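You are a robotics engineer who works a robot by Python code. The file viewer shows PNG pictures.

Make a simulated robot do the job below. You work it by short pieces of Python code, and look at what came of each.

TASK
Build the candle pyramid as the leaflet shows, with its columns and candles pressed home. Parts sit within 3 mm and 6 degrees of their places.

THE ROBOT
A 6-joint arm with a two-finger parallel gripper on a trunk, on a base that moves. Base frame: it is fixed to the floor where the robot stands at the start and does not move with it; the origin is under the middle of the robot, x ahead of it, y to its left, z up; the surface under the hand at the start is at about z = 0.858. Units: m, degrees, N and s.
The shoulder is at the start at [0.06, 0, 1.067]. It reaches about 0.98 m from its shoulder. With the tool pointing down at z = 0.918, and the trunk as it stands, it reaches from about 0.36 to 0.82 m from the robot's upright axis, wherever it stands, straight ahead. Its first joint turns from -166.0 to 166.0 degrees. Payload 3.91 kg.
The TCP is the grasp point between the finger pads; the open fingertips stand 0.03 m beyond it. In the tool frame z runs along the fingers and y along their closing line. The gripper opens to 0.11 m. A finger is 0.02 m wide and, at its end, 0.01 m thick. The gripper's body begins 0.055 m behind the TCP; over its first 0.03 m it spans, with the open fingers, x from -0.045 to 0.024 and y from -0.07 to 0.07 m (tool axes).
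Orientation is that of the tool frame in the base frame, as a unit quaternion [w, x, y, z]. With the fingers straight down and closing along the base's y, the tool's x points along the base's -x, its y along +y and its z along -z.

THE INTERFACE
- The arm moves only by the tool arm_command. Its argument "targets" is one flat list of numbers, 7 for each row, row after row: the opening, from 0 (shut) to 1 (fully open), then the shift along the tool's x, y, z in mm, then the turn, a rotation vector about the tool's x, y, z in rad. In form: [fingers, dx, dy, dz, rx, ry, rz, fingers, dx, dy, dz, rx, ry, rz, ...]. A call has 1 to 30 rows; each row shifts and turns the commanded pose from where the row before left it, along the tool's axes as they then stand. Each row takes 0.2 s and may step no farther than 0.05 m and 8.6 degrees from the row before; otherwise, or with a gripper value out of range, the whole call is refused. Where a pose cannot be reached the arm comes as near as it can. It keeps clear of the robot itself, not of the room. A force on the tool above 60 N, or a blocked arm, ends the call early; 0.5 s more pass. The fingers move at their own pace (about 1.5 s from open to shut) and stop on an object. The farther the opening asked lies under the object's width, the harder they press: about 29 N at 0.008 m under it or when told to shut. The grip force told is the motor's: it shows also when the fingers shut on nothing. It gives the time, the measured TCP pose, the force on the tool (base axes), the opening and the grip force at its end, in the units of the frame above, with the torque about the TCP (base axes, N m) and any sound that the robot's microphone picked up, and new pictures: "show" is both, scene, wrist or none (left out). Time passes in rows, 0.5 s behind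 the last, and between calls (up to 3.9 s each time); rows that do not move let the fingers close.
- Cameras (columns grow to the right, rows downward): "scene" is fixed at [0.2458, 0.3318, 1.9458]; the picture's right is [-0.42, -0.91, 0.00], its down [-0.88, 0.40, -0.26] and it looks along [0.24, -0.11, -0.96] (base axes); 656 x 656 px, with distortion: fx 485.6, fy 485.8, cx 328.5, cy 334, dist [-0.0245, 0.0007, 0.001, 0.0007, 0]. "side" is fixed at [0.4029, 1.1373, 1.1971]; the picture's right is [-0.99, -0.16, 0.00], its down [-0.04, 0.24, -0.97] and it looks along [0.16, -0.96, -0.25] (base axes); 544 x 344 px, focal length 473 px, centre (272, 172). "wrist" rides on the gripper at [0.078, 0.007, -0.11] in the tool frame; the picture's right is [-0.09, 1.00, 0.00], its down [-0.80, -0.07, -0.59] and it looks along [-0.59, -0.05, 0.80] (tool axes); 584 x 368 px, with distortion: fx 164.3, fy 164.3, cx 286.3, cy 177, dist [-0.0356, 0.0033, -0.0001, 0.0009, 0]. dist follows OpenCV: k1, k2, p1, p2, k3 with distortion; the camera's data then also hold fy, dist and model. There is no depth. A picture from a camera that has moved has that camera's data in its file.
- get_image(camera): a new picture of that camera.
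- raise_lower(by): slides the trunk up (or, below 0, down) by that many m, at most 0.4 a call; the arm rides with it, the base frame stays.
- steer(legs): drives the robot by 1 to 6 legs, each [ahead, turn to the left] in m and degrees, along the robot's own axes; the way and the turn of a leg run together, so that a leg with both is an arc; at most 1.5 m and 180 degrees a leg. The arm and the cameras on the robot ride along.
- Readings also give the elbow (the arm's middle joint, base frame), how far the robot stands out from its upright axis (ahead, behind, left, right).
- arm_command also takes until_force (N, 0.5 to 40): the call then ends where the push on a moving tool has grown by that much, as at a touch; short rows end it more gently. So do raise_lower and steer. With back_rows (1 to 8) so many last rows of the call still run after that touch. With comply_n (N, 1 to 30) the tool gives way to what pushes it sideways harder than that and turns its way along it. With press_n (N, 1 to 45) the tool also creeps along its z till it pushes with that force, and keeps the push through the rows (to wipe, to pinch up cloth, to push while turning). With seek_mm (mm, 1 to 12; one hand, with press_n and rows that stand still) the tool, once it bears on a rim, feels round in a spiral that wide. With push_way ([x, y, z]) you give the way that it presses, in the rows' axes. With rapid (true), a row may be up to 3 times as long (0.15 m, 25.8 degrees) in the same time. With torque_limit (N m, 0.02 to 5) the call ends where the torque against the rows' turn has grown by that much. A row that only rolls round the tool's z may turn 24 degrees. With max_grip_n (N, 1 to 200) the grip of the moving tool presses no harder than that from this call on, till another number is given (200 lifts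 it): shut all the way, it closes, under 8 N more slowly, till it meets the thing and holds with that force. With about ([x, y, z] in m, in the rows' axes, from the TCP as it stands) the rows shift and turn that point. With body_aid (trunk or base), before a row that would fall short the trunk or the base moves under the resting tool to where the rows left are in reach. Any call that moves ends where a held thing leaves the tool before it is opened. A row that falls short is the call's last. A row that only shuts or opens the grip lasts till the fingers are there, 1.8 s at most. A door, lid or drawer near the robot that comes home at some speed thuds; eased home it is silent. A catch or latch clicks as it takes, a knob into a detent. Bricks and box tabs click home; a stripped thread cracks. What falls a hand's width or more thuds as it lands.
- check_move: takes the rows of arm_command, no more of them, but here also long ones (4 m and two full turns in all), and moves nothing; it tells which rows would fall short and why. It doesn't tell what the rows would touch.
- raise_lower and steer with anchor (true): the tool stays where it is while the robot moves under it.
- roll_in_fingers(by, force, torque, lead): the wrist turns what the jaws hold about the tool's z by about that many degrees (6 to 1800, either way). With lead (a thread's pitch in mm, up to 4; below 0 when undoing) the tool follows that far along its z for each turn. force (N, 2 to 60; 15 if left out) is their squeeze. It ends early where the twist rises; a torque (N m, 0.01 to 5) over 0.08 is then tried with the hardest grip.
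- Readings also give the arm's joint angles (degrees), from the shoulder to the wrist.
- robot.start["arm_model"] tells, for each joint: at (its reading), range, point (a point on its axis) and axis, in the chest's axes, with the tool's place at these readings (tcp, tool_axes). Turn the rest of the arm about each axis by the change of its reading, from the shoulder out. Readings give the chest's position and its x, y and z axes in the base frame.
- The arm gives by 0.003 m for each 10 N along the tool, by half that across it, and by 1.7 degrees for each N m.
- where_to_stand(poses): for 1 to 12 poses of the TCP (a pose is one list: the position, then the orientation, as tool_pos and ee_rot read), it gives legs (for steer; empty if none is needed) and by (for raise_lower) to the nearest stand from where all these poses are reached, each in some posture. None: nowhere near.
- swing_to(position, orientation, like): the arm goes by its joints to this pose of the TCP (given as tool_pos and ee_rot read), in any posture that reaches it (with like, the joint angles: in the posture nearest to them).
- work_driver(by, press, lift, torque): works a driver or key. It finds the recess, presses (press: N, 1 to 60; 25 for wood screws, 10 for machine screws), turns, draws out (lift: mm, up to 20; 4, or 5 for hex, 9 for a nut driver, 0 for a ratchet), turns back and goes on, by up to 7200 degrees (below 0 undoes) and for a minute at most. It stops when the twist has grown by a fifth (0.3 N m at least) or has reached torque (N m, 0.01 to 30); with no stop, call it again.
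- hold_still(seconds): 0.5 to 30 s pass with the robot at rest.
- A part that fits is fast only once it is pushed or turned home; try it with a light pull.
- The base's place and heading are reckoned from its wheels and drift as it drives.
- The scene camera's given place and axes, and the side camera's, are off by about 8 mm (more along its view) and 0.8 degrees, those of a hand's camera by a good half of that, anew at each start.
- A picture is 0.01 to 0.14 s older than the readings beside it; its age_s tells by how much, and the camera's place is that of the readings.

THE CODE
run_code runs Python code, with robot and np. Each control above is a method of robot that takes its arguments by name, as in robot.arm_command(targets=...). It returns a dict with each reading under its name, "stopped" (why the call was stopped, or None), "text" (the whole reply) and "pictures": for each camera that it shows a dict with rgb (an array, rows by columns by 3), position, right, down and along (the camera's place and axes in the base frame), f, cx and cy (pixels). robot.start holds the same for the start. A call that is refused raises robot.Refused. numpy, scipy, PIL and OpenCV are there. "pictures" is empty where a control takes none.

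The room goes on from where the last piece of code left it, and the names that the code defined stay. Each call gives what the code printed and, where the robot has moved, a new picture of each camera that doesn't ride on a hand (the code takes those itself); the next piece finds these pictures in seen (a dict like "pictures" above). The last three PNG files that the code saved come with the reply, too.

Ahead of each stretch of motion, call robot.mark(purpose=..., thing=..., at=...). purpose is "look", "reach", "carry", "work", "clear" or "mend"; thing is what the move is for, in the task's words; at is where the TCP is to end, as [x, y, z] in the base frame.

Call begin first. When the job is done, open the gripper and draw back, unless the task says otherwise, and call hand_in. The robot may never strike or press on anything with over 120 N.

Request:
begin()

```text
The code runs in /workdir/runs/start0.
time_s: 0.0
tool_pos: [0.4475, -0.2057, 1.1297]
ee_rot: [0.0, 0.0, 1.0, 0.0]
wrist_force: [-0.2, 0.6, 0.4]
ft_torque: [0.0, 0.01, -0.01]
grip_width: 0.1099
gripper_force: 0.0
joint angles: [28.0, 7.3, 0.0, 107.9, 0.0, 64.9, -28.0]
elbow: [0.1373, -0.0404, 1.4586]
trunk travel left (down, up): [-0.492, 0.118]
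robot x, y, heading: [0.0025, 0.0007, -0.2]
stands out: [0.502, 0.26, 0.263, 0.276]
chest position: [-0.0, -0.0006, 1.0661]
chest axes: [[1.0, 0.0, -0.0001], [0.0, 1.0, 0.0], [0.0001, 0.0, 1.0]]
at 0 s; pictures: scene, side
```

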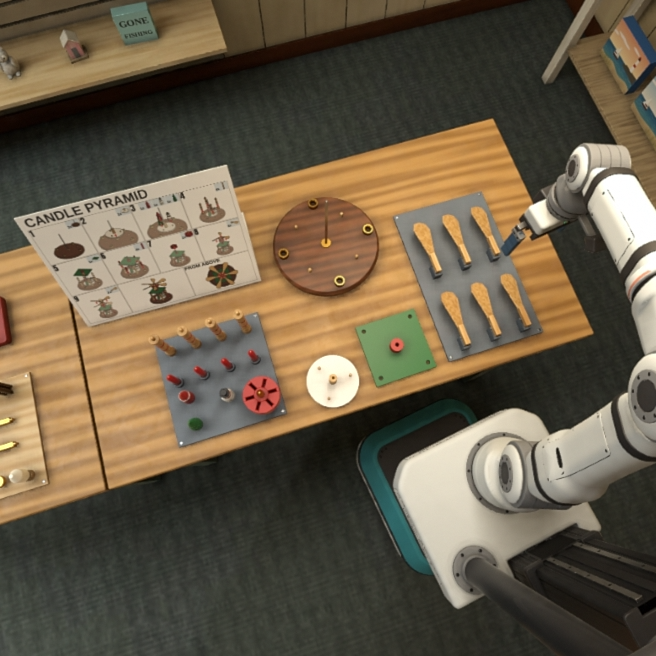

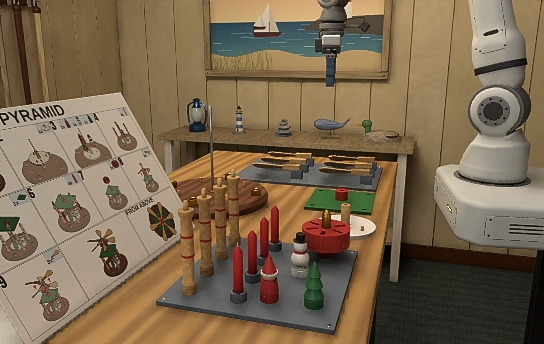

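```python
from PIL import Image
import cv2, os
print(robot.start.keys())
print(robot.start['arm_model'])
def save(name, rgb, box=None, s=1):
    im=Image.fromarray(np.asarray(rgb).astype(np.uint8))
    if box: im=im.crop(box)
    im=im.resize((int(im.width*s),int(im.height*s)),Image.LANCZOS); im.save(name)
P=robot.start['pictures']
for k,v in P.items(): print(k,{a:b for a,b in v.items() if a!='rgb'})
w=robot.get_image(camera='wrist')
print(w.keys())
W=w['pictures']['wrist']; print({a:b for a,b in W.items() if a!='rgb'})
save('leaf.png',P['scene']['rgb'],(10,155,270,335),5)
save('leafs.png',P['side']['rgb'],(0,85,200,344),5)
save('w.png',W['rgb'],None,2)
```

```text
dict_keys(['stopped', 'text', 'time_s', 'tool_pos', 'ee_rot', 'wrist_force', 'ft_torque', 'grip_width', 'gripper_force', 'joint angles', 'elbow', 'trunk travel left (down, up)', 'robot x, y, heading', 'stands out', 'chest position', 'chest axes', 'pictures', 'arm_model'])
{'at': [27.98, 7.27, 0.0, 107.88, -0.01, 64.85, -27.98], 'range': [[-164.0, 164.0], [-84.0, 118.0], [0.0, 0.0], [2.0, 147.0], [-164.0, 164.0], [-115.0, 115.0], [-172.0, 172.0]], 'point': [[0.0599, 0.0, -0.1598], [0.0599, 0.0, 0.0002], [0.0733, -0.0071, 0.1192], [0.1377, -0.0414, 0.3922], [0.2465, -0.0992, 0.3761], [0.4477, -0.206, 0.2692], [0.4477, -0.206, 0.1992]], 'axis': [[0.0001, 0.0, -1.0], [0.4692, 0.8831, 0.0], [0.0, 0.0, 0.0], [0.4692, 0.8831, 0.0], [0.7994, -0.4247, -0.4249], [0.4692, 0.8831, 0.0], [0.0, -0.0001, -1.0]], 'slides': [False, False, False, False, False, False, False], 'tcp': [0.4477, -0.2061, 0.0642], 'tool_axes': [[-1.0, 0.0, 0.0], [0.0, 1.0, -0.0001], [0.0, -0.0001, -1.0]]}
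scene {'position': array([0.2458, 0.3318, 1.9458]), 'right': array([-0.4183, -0.9083,  0.    ]), 'down': array([-0.8765,  0.4037, -0.2623]), 'along': array([ 0.2382, -0.1097, -0.965 ]), 'f': 485.6, 'cx': 328.5, 'cy': 334.0, 'fy': 485.8, 'dist': array([-0.0245,  0.0007,  0.001 ,  0.0007,  0.    ]), 'model': 'radial', 'age_s': 0.074}
wrist {'position': array([ 0.3699, -0.1986,  1.2369]), 'right': array([ 8.840e-02,  9.961e-01, -3.000e-04]), 'down': array([ 0.8004, -0.071 ,  0.5953]), 'along': array([ 0.5929, -0.0528, -0.8036]), 'f': 164.3, 'cx': 286.3, 'cy': 177.0, 'fy': 164.3, 'dist': array([-0.0356,  0.0033, -0.0001,  0.0009,  0.    ]), 'model': 'radial', 'age_s': 0.039}
side {'position': array([0.4029, 1.1373, 1.1971]), 'right': array([-0.9868, -0.1621,  0.    ]), 'down': array([-0.04  ,  0.2436, -0.969 ]), 'along': array([ 0.1571, -0.9562, -0.2469]), 'f': 472.6, 'cx': 272.0, 'cy': 172.0, 'age_s': 0.112}
dict_keys(['stopped', 'text', 'taken', 'pictures'])
{'position': array([ 0.3699, -0.1986,  1.2369]), 'right': array([ 8.840e-02,  9.961e-01, -3.000e-04]), 'down': array([ 0.8004, -0.071 ,  0.5953]), 'along': array([ 0.5929, -0.0528, -0.8036]), 'f': 164.3, 'cx': 286.3, 'cy': 177.0, 'fy': 164.3, 'dist': array([-0.0356,  0.0033, -0.0001,  0.0009,  0.    ]), 'model': 'radial', 'age_s': 0.039}
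at 0 s; pictures: leaf.png, leafs.png, w.png
```

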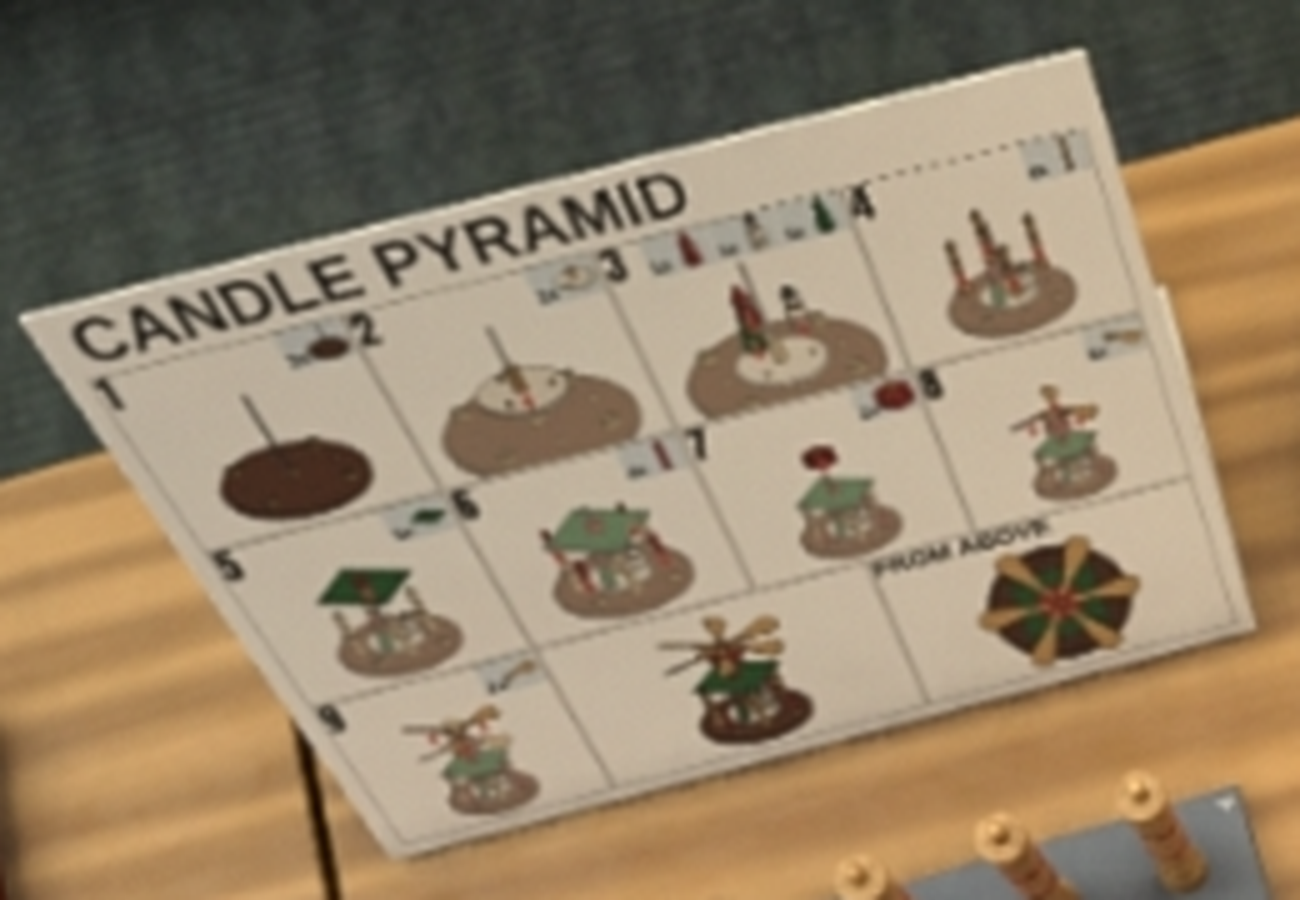

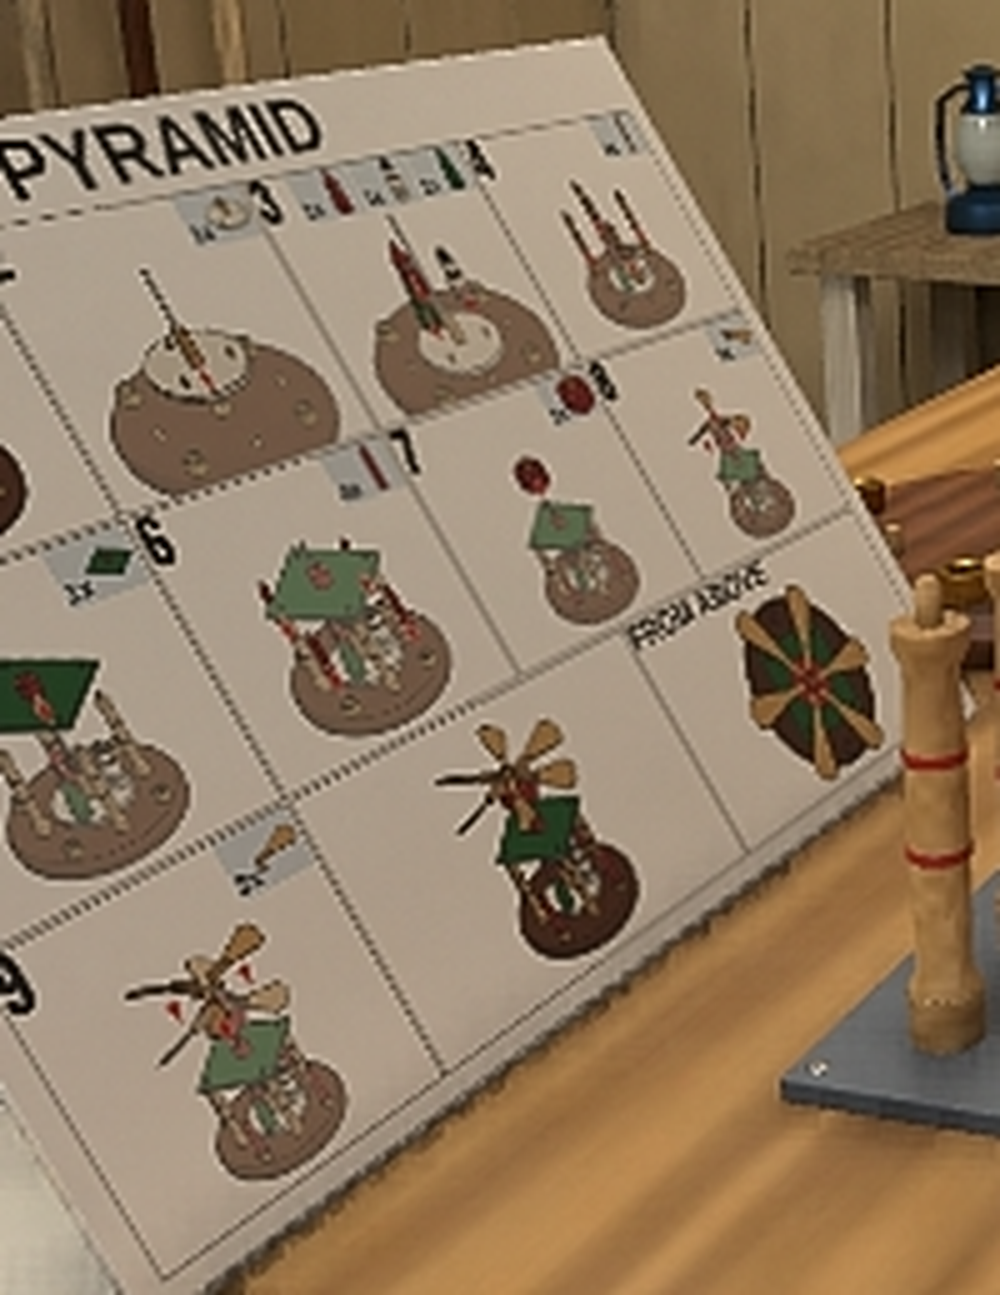

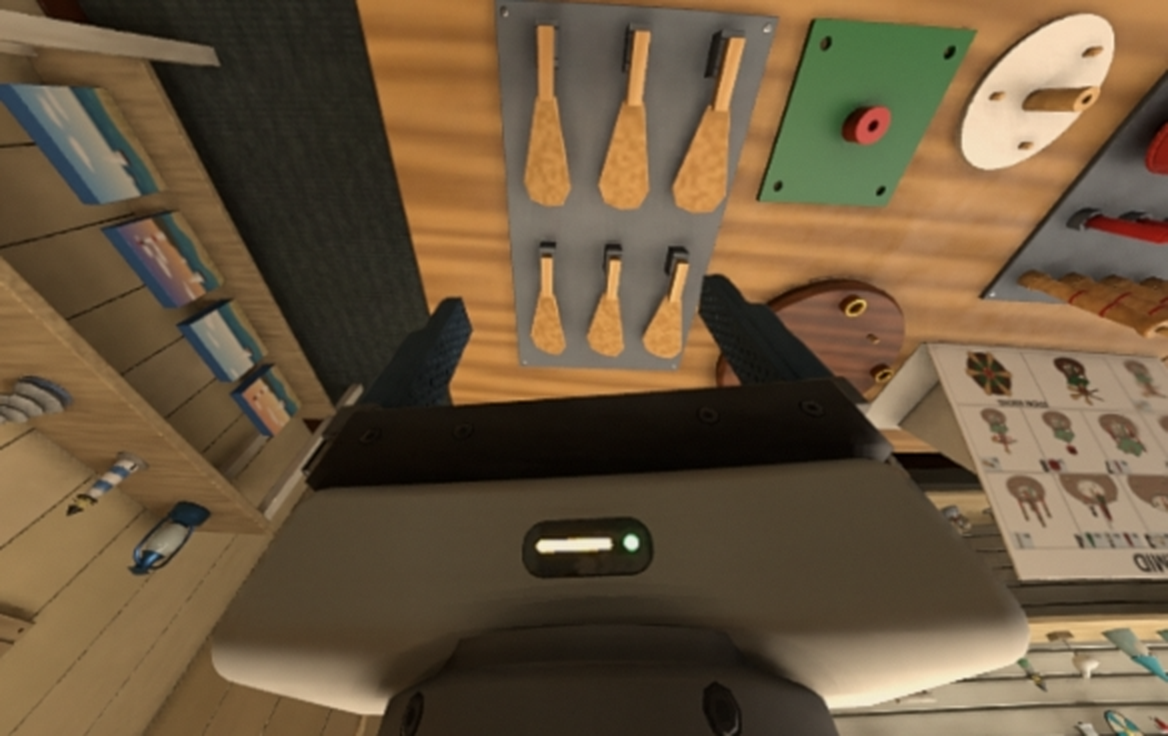

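```python
def avg(cam,n=6):
    ims=[];
    for i in range(n):
        p=robot.get_image(camera=cam)['pictures'][cam]; ims.append(p['rgb'].astype(float))
    p=dict(p); p['rgb']=np.clip(np.mean(ims,0),0,255); 
    return p, np.std(ims,0).mean()
S0,sd=avg('scene',10); print(sd)
D0,sd=avg('side',10); print(sd)
W0,sd=avg('wrist',10); print(sd)
save('a.png',S0['rgb'],(140,295,300,455),7)
save('b.png',S0['rgb'],(260,180,460,420),5)
save('c.png',D0['rgb'],(150,95,400,340),5)
```

```text
0.7355308253295957
0.7087307641631307
3.1789514211194647
at 0 s; pictures: a.png, b.png, c.png
```

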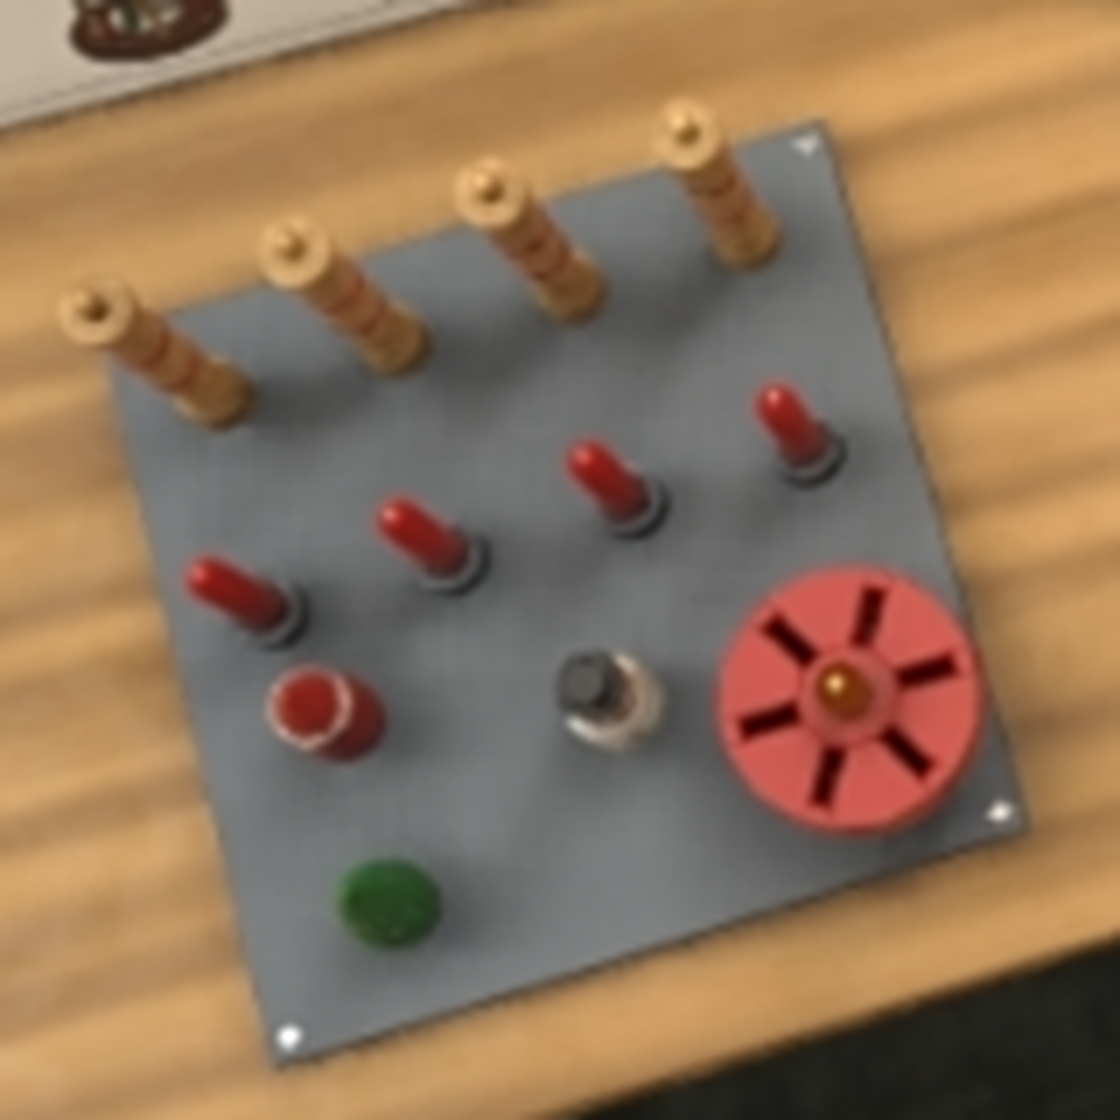

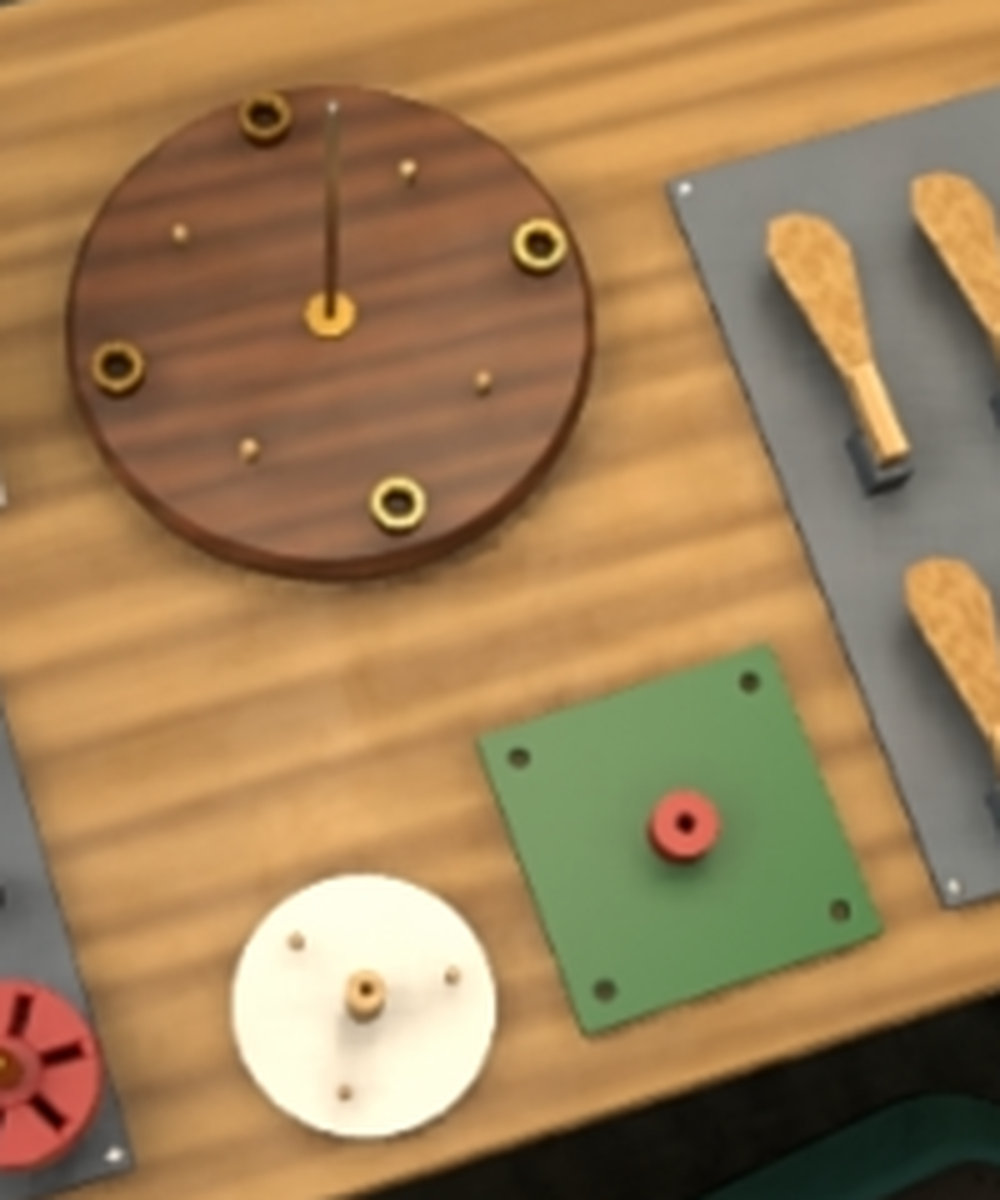

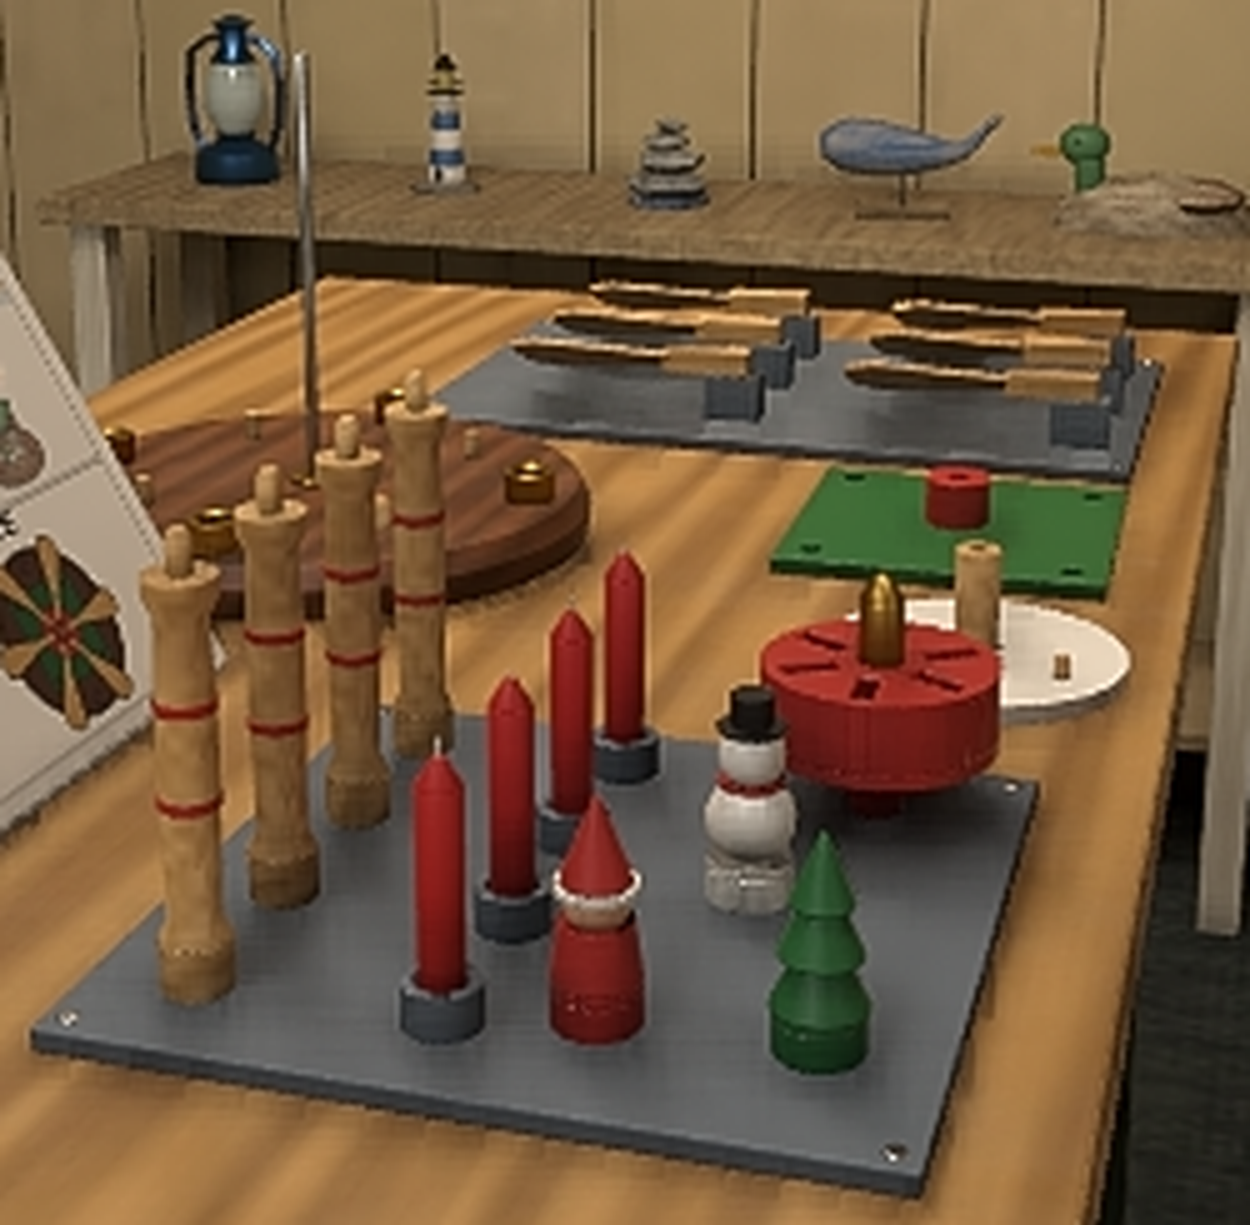

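```python
from scipy.spatial.transform import Rotation as Rot
def camR(c): 
    R=np.array([c['right'],c['down'],c['along']],float); u,s,vt=np.linalg.svd(R); return u@vt
def K(c): return np.array([[c['f'],0,c['cx']],[0,c.get('fy',c['f']),c['cy']],[0,0,1.]])
def Dd(c): return np.array(c.get('dist',np.zeros(5)),float)
def proj(c,X):
    X=np.atleast_2d(np.array(X,float)); Y=(X-c['position'])@camR(c).T
    x=Y[:,0]/Y[:,2]; y=Y[:,1]/Y[:,2]; k1,k2,p1,p2,k3=Dd(c); r2=x*x+y*y
    g=1+k1*r2+k2*r2**2+k3*r2**3
    xd=x*g+2*p1*x*y+p2*(r2+2*x*x); yd=y*g+p1*(r2+2*y*y)+2*p2*x*y
    return np.stack([c['f']*xd+c['cx'],c.get('fy',c['f'])*yd+c['cy']],1)
def ray(c,uv):
    uv=np.atleast_2d(np.array(uv,float))
    xd=(uv[:,0]-c['cx'])/c['f']; yd=(uv[:,1]-c['cy'])/c.get('fy',c['f']); k1,k2,p1,p2,k3=Dd(c)
    x=xd.copy();y=yd.copy()
    for i in range(40):
        r2=x*x+y*y; g=1+k1*r2+k2*r2**2+k3*r2**3
        x=(xd-(2*p1*x*y+p2*(r2+2*x*x)))/g; y=(yd-(p1*(r2+2*y*y)+2*p2*x*y))/g
    d=np.stack([x,y,np.ones_like(x)],1)@camR(c); return d/np.linalg.norm(d,axis=1)[:,None]
def bp(c,uv,z):
    d=ray(c,uv); t=(z-c['position'][2])/d[:,2]; return c['position']+d*t[:,None]
def tri(obs):
    A=np.zeros((3,3));b=np.zeros(3)
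    for c,uv in obs:
        d=ray(c,uv)[0]; M=np.eye(3)-np.outer(d,d); A+=M;b+=M@c['position']
    X=np.linalg.solve(A,b); return X,[np.round(proj(c,X)[0]-np.array(uv),1) for c,uv in obs]
np.set_printoptions(precision=4,suppress=True,linewidth=150)
# leaflet corners in scene
src=np.float32([[10+22/5,155+318/5],[10+1085/5,155+48/5],[10+1255/5,155+628/5],[10+398/5,155+858/5]])-0.5
dst=np.float32([[0,0],[1600,0],[1600,1200],[0,1200]])
H=cv2.getPerspectiveTransform(src,dst)
im=cv2.warpPerspective(S0['rgb'].astype(np.float32),H,(1600,1200),flags=cv2.INTER_LANCZOS4)
bl=cv2.GaussianBlur(im,(0,0),7); im2=np.clip((im+1.2*(im-bl))*1.15,0,255)
Image.fromarray(im2.astype(np.uint8)).save('a.png')
save('b.png',D0['rgb'],(25,110,140,200),12)
save('c.png',D0['rgb'],(0,180,185,344),8)
```

```text
at 0 s; pictures: a.png, b.png, c.png
```

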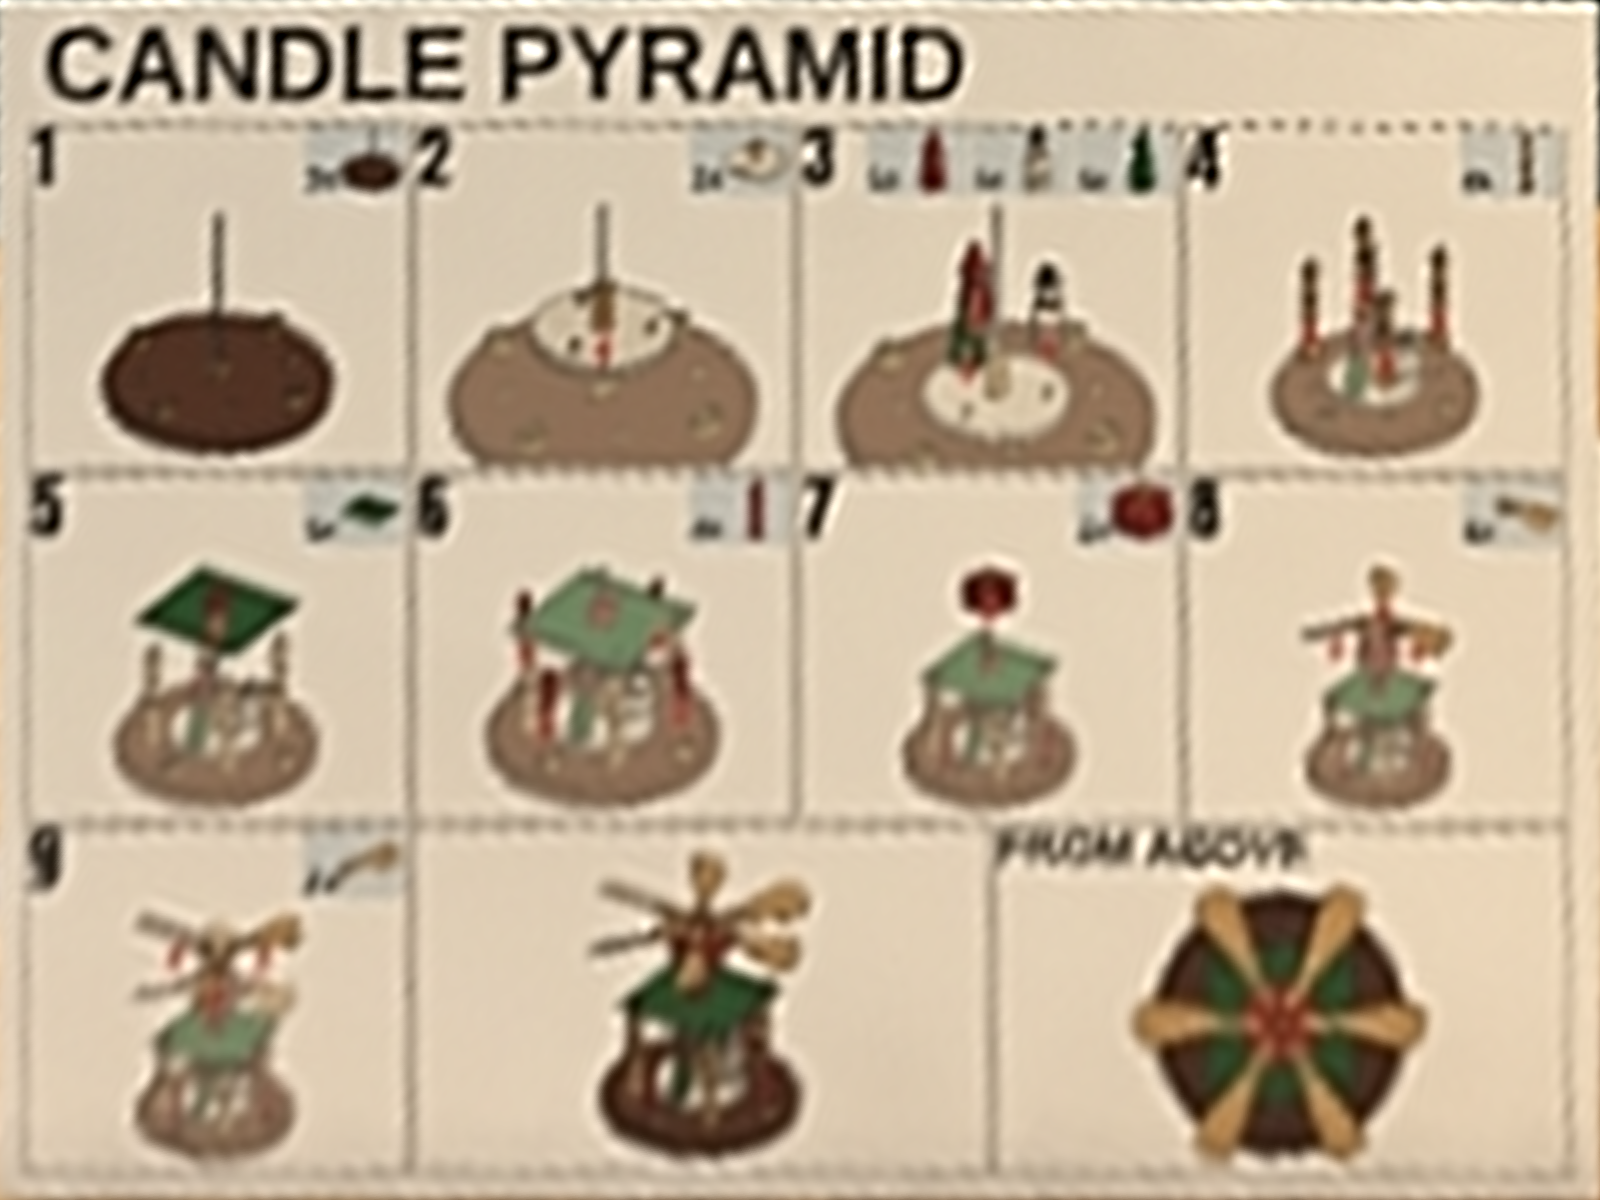

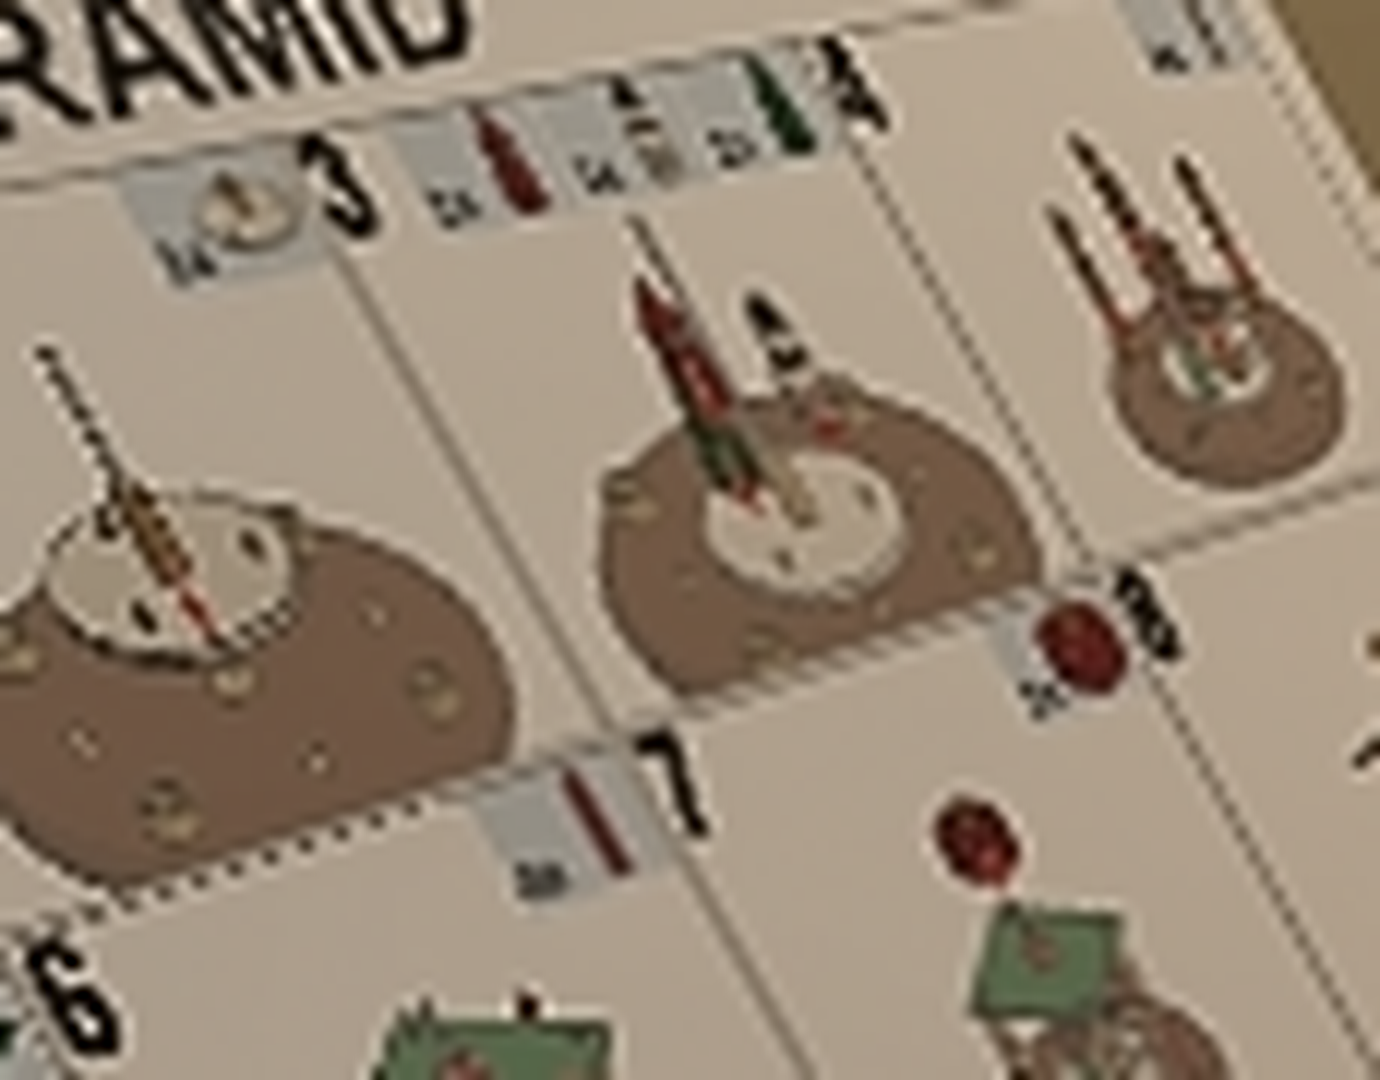

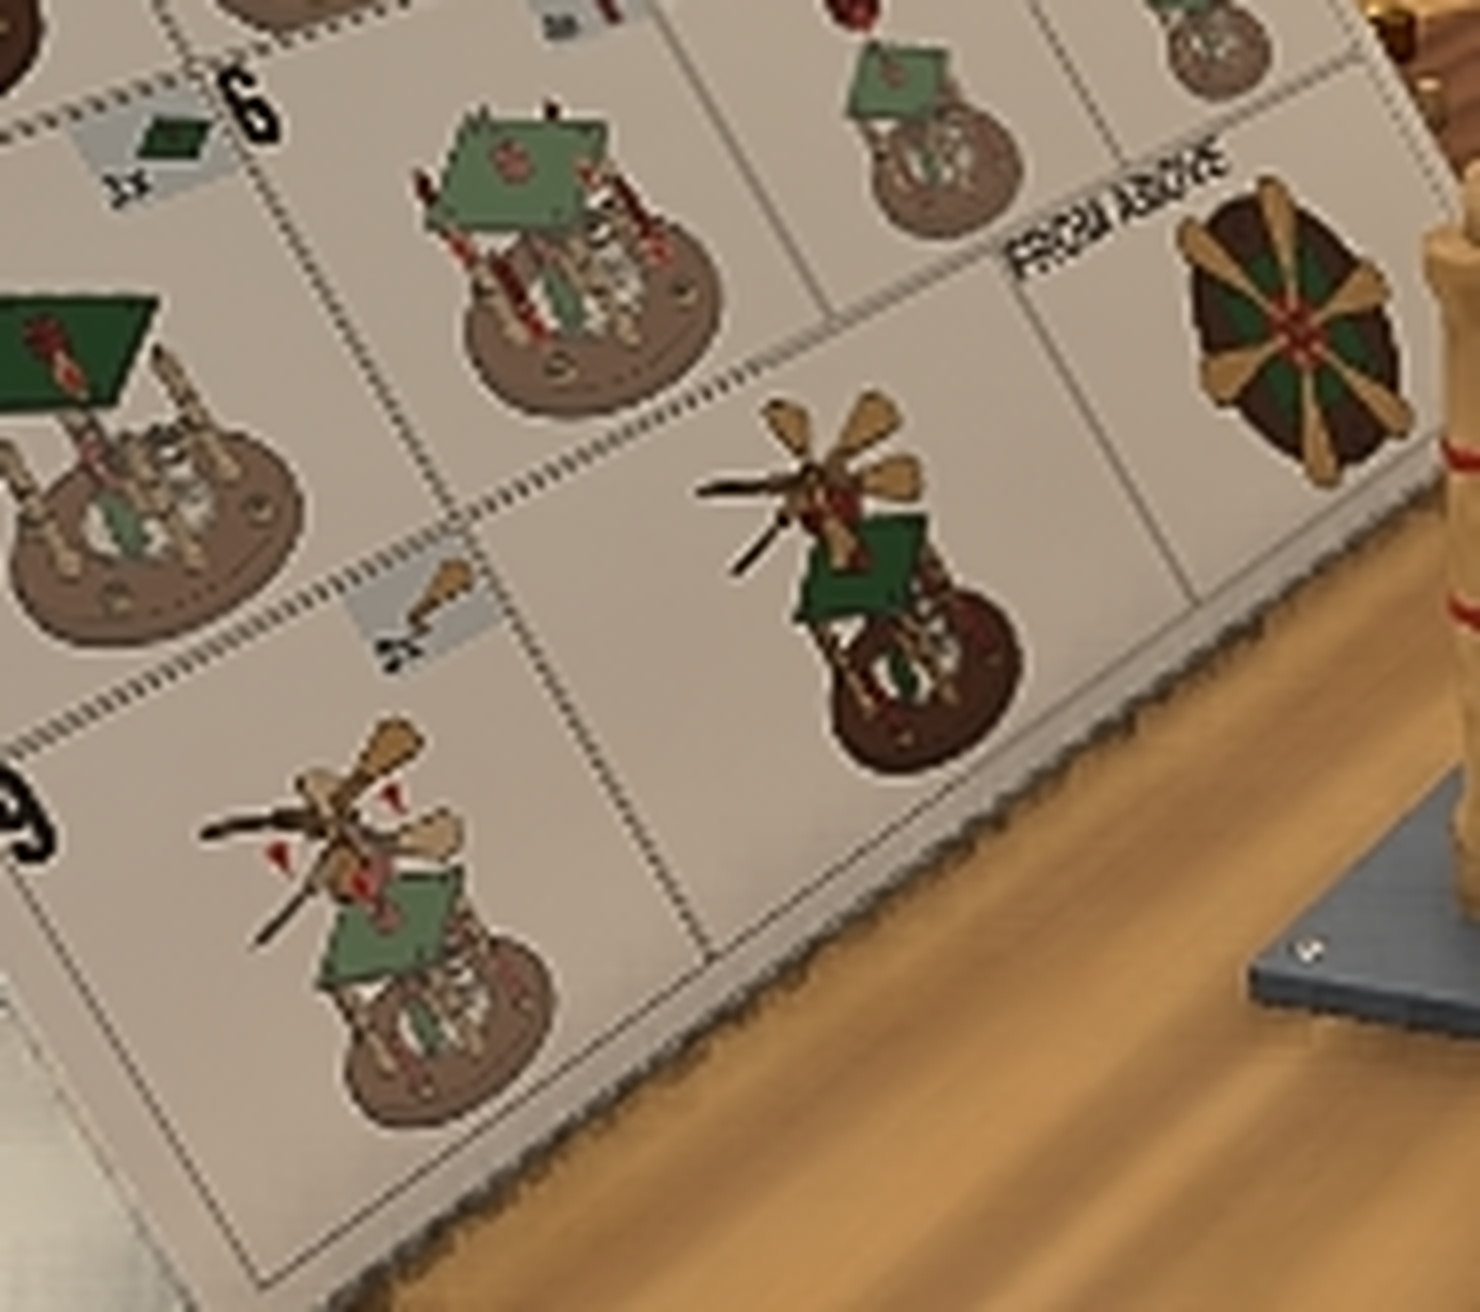

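```python
def cpx(box,s,x,y): return np.array([box[0]+x/s-0.5,box[1]+y/s-0.5])
A=lambda x,y:cpx((140,295),7,x,y); B=lambda x,y:cpx((260,180),5,x,y); C=lambda x,y:cpx((150,95),5,x,y); Wp=lambda x,y:cpx((0,0),2,x,y)
pts={
'shaft_top':[(S0,B(332,106)),(D0,C(301,55))],
'shaft_bot':[(S0,B(330,314)),(D0,C(312,482))],
'col1top':[(S0,A(92,305)),(D0,C(177,527))],
'col4top':[(S0,A(686,125)),(D0,C(415,370))],
'scrA':[(S0,A(288,1037)),(D0,C(893,1152))],
'scrB':[(S0,A(1000,812)),(D0,C(1011,788))],
'tt_top':[(S0,B(366,990)),(D0,C(978,547)),(W0,Wp(1087,98))],
'roof_top':[(S0,B(686,823)),(D0,C(958,473)),(W0,Wp(873,125))],
'rh1':[(S0,B(519,757)),(D0,C(810,548)),(W0,Wp(880,191))],
'rh2':[(S0,B(749,682)),(D0,C(855,477)),(W0,Wp(778,186))],
'rh3':[(S0,B(840,910)),(D0,C(1093,496)),(W0,Wp(826,43))],
'rh4':[(S0,B(604,990)),(D0,C(1072,572)),(W0,Wp(951,52))],
'cupfront':[(S0,B(398,503)),(D0,C(529,470)),(W0,Wp(855,305))],
'hubtop':[(S0,A(840,688)),(D0,C(882,572))],
'snowtop':[(S0,A(587,684)),(D0,C(752,692))],
'treetop':[(S0,A(372,897)),(D0,C(825,830))],
'cand1':[(S0,A(203,573)),(D0,C(438,757))],
'cand4':[(S0,A(772,397)),(D0,C(624,552))],
}
for k,o in pts.items(): print(k,*tri(o))
save('a.png',W0['rgb'],(230,0,420,200),6)
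save('b.png',W0['rgb'],(370,0,584,200),6)
save('c.png',S0['rgb'],(385,180,550,370),6)
```

```text
shaft_top [0.7105 0.1228 1.0819] [array([0.3, 0.5]), array([-0.5, -0.2])]
shaft_bot [0.7137 0.1225 0.885 ] [array([0.7, 1.1]), array([-1.2, -0.5])]
col1top [0.6197 0.5504 1.0014] [array([0. , 0.1]), array([-0.1, -0. ])]
col4top [0.5971 0.374  1.0035] [array([0.1, 0.2]), array([-0.2, -0.1])]
scrA [0.4218 0.6048 0.8648] [array([0.4, 1.3]), array([-2.3, -0.6])]
scrB [0.3929 0.3753 0.8651] [array([0.5, 1.3]), array([-1.8, -0.4])]
tt_top [0.4001 0.2421 0.9038] [array([3.6, 3.5]), array([2.2, 1.8]), array([-1.8, 10.2])]
roof_top [0.4112 0.0768 0.8854] [array([4.1, 3.4]), array([1.7, 1.7]), array([0.5, 9.4])]
rh1 [0.4752 0.1286 0.8617] [array([3.5, 3.6]), array([1.7, 2. ]), array([0.4, 7.7])]
rh2 [0.4625 0.0146 0.8625] [array([3.9, 3.6]), array([1.4, 1.7]), array([1. , 7.9])]
rh3 [0.3484 0.0258 0.864 ] [array([4.5, 3.5]), array([1.2, 0.8]), array([ 0.6, 10.4])]
rh4 [0.3606 0.1405 0.863 ] [array([4. , 3.7]), array([1.5, 1.1]), array([-0.9, 10.2])]
cupfront [0.6019 0.1334 0.8906] [array([2.9, 4.1]), array([1.8, 3.2]), array([0.8, 7.3])]
hubtop [0.4361 0.4002 0.9486] [array([0.2, 0.6]), array([-0.8, -0.2])]
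snowtop [0.4716 0.4698 0.9319] [array([0.4, 0.8]), array([-1.2, -0.3])]
treetop [0.4419 0.5522 0.9263] [array([0.1, 0.2]), array([-0.4, -0.1])]
cand1 [0.5476 0.5604 0.9441] [array([0.6, 1. ]), array([-1.6, -0.5])]
cand4 [0.5252 0.3849 0.9462] [array([0.6, 1.1]), array([-1.5, -0.5])]
at 0 s; pictures: a.png, b.png, c.png
```

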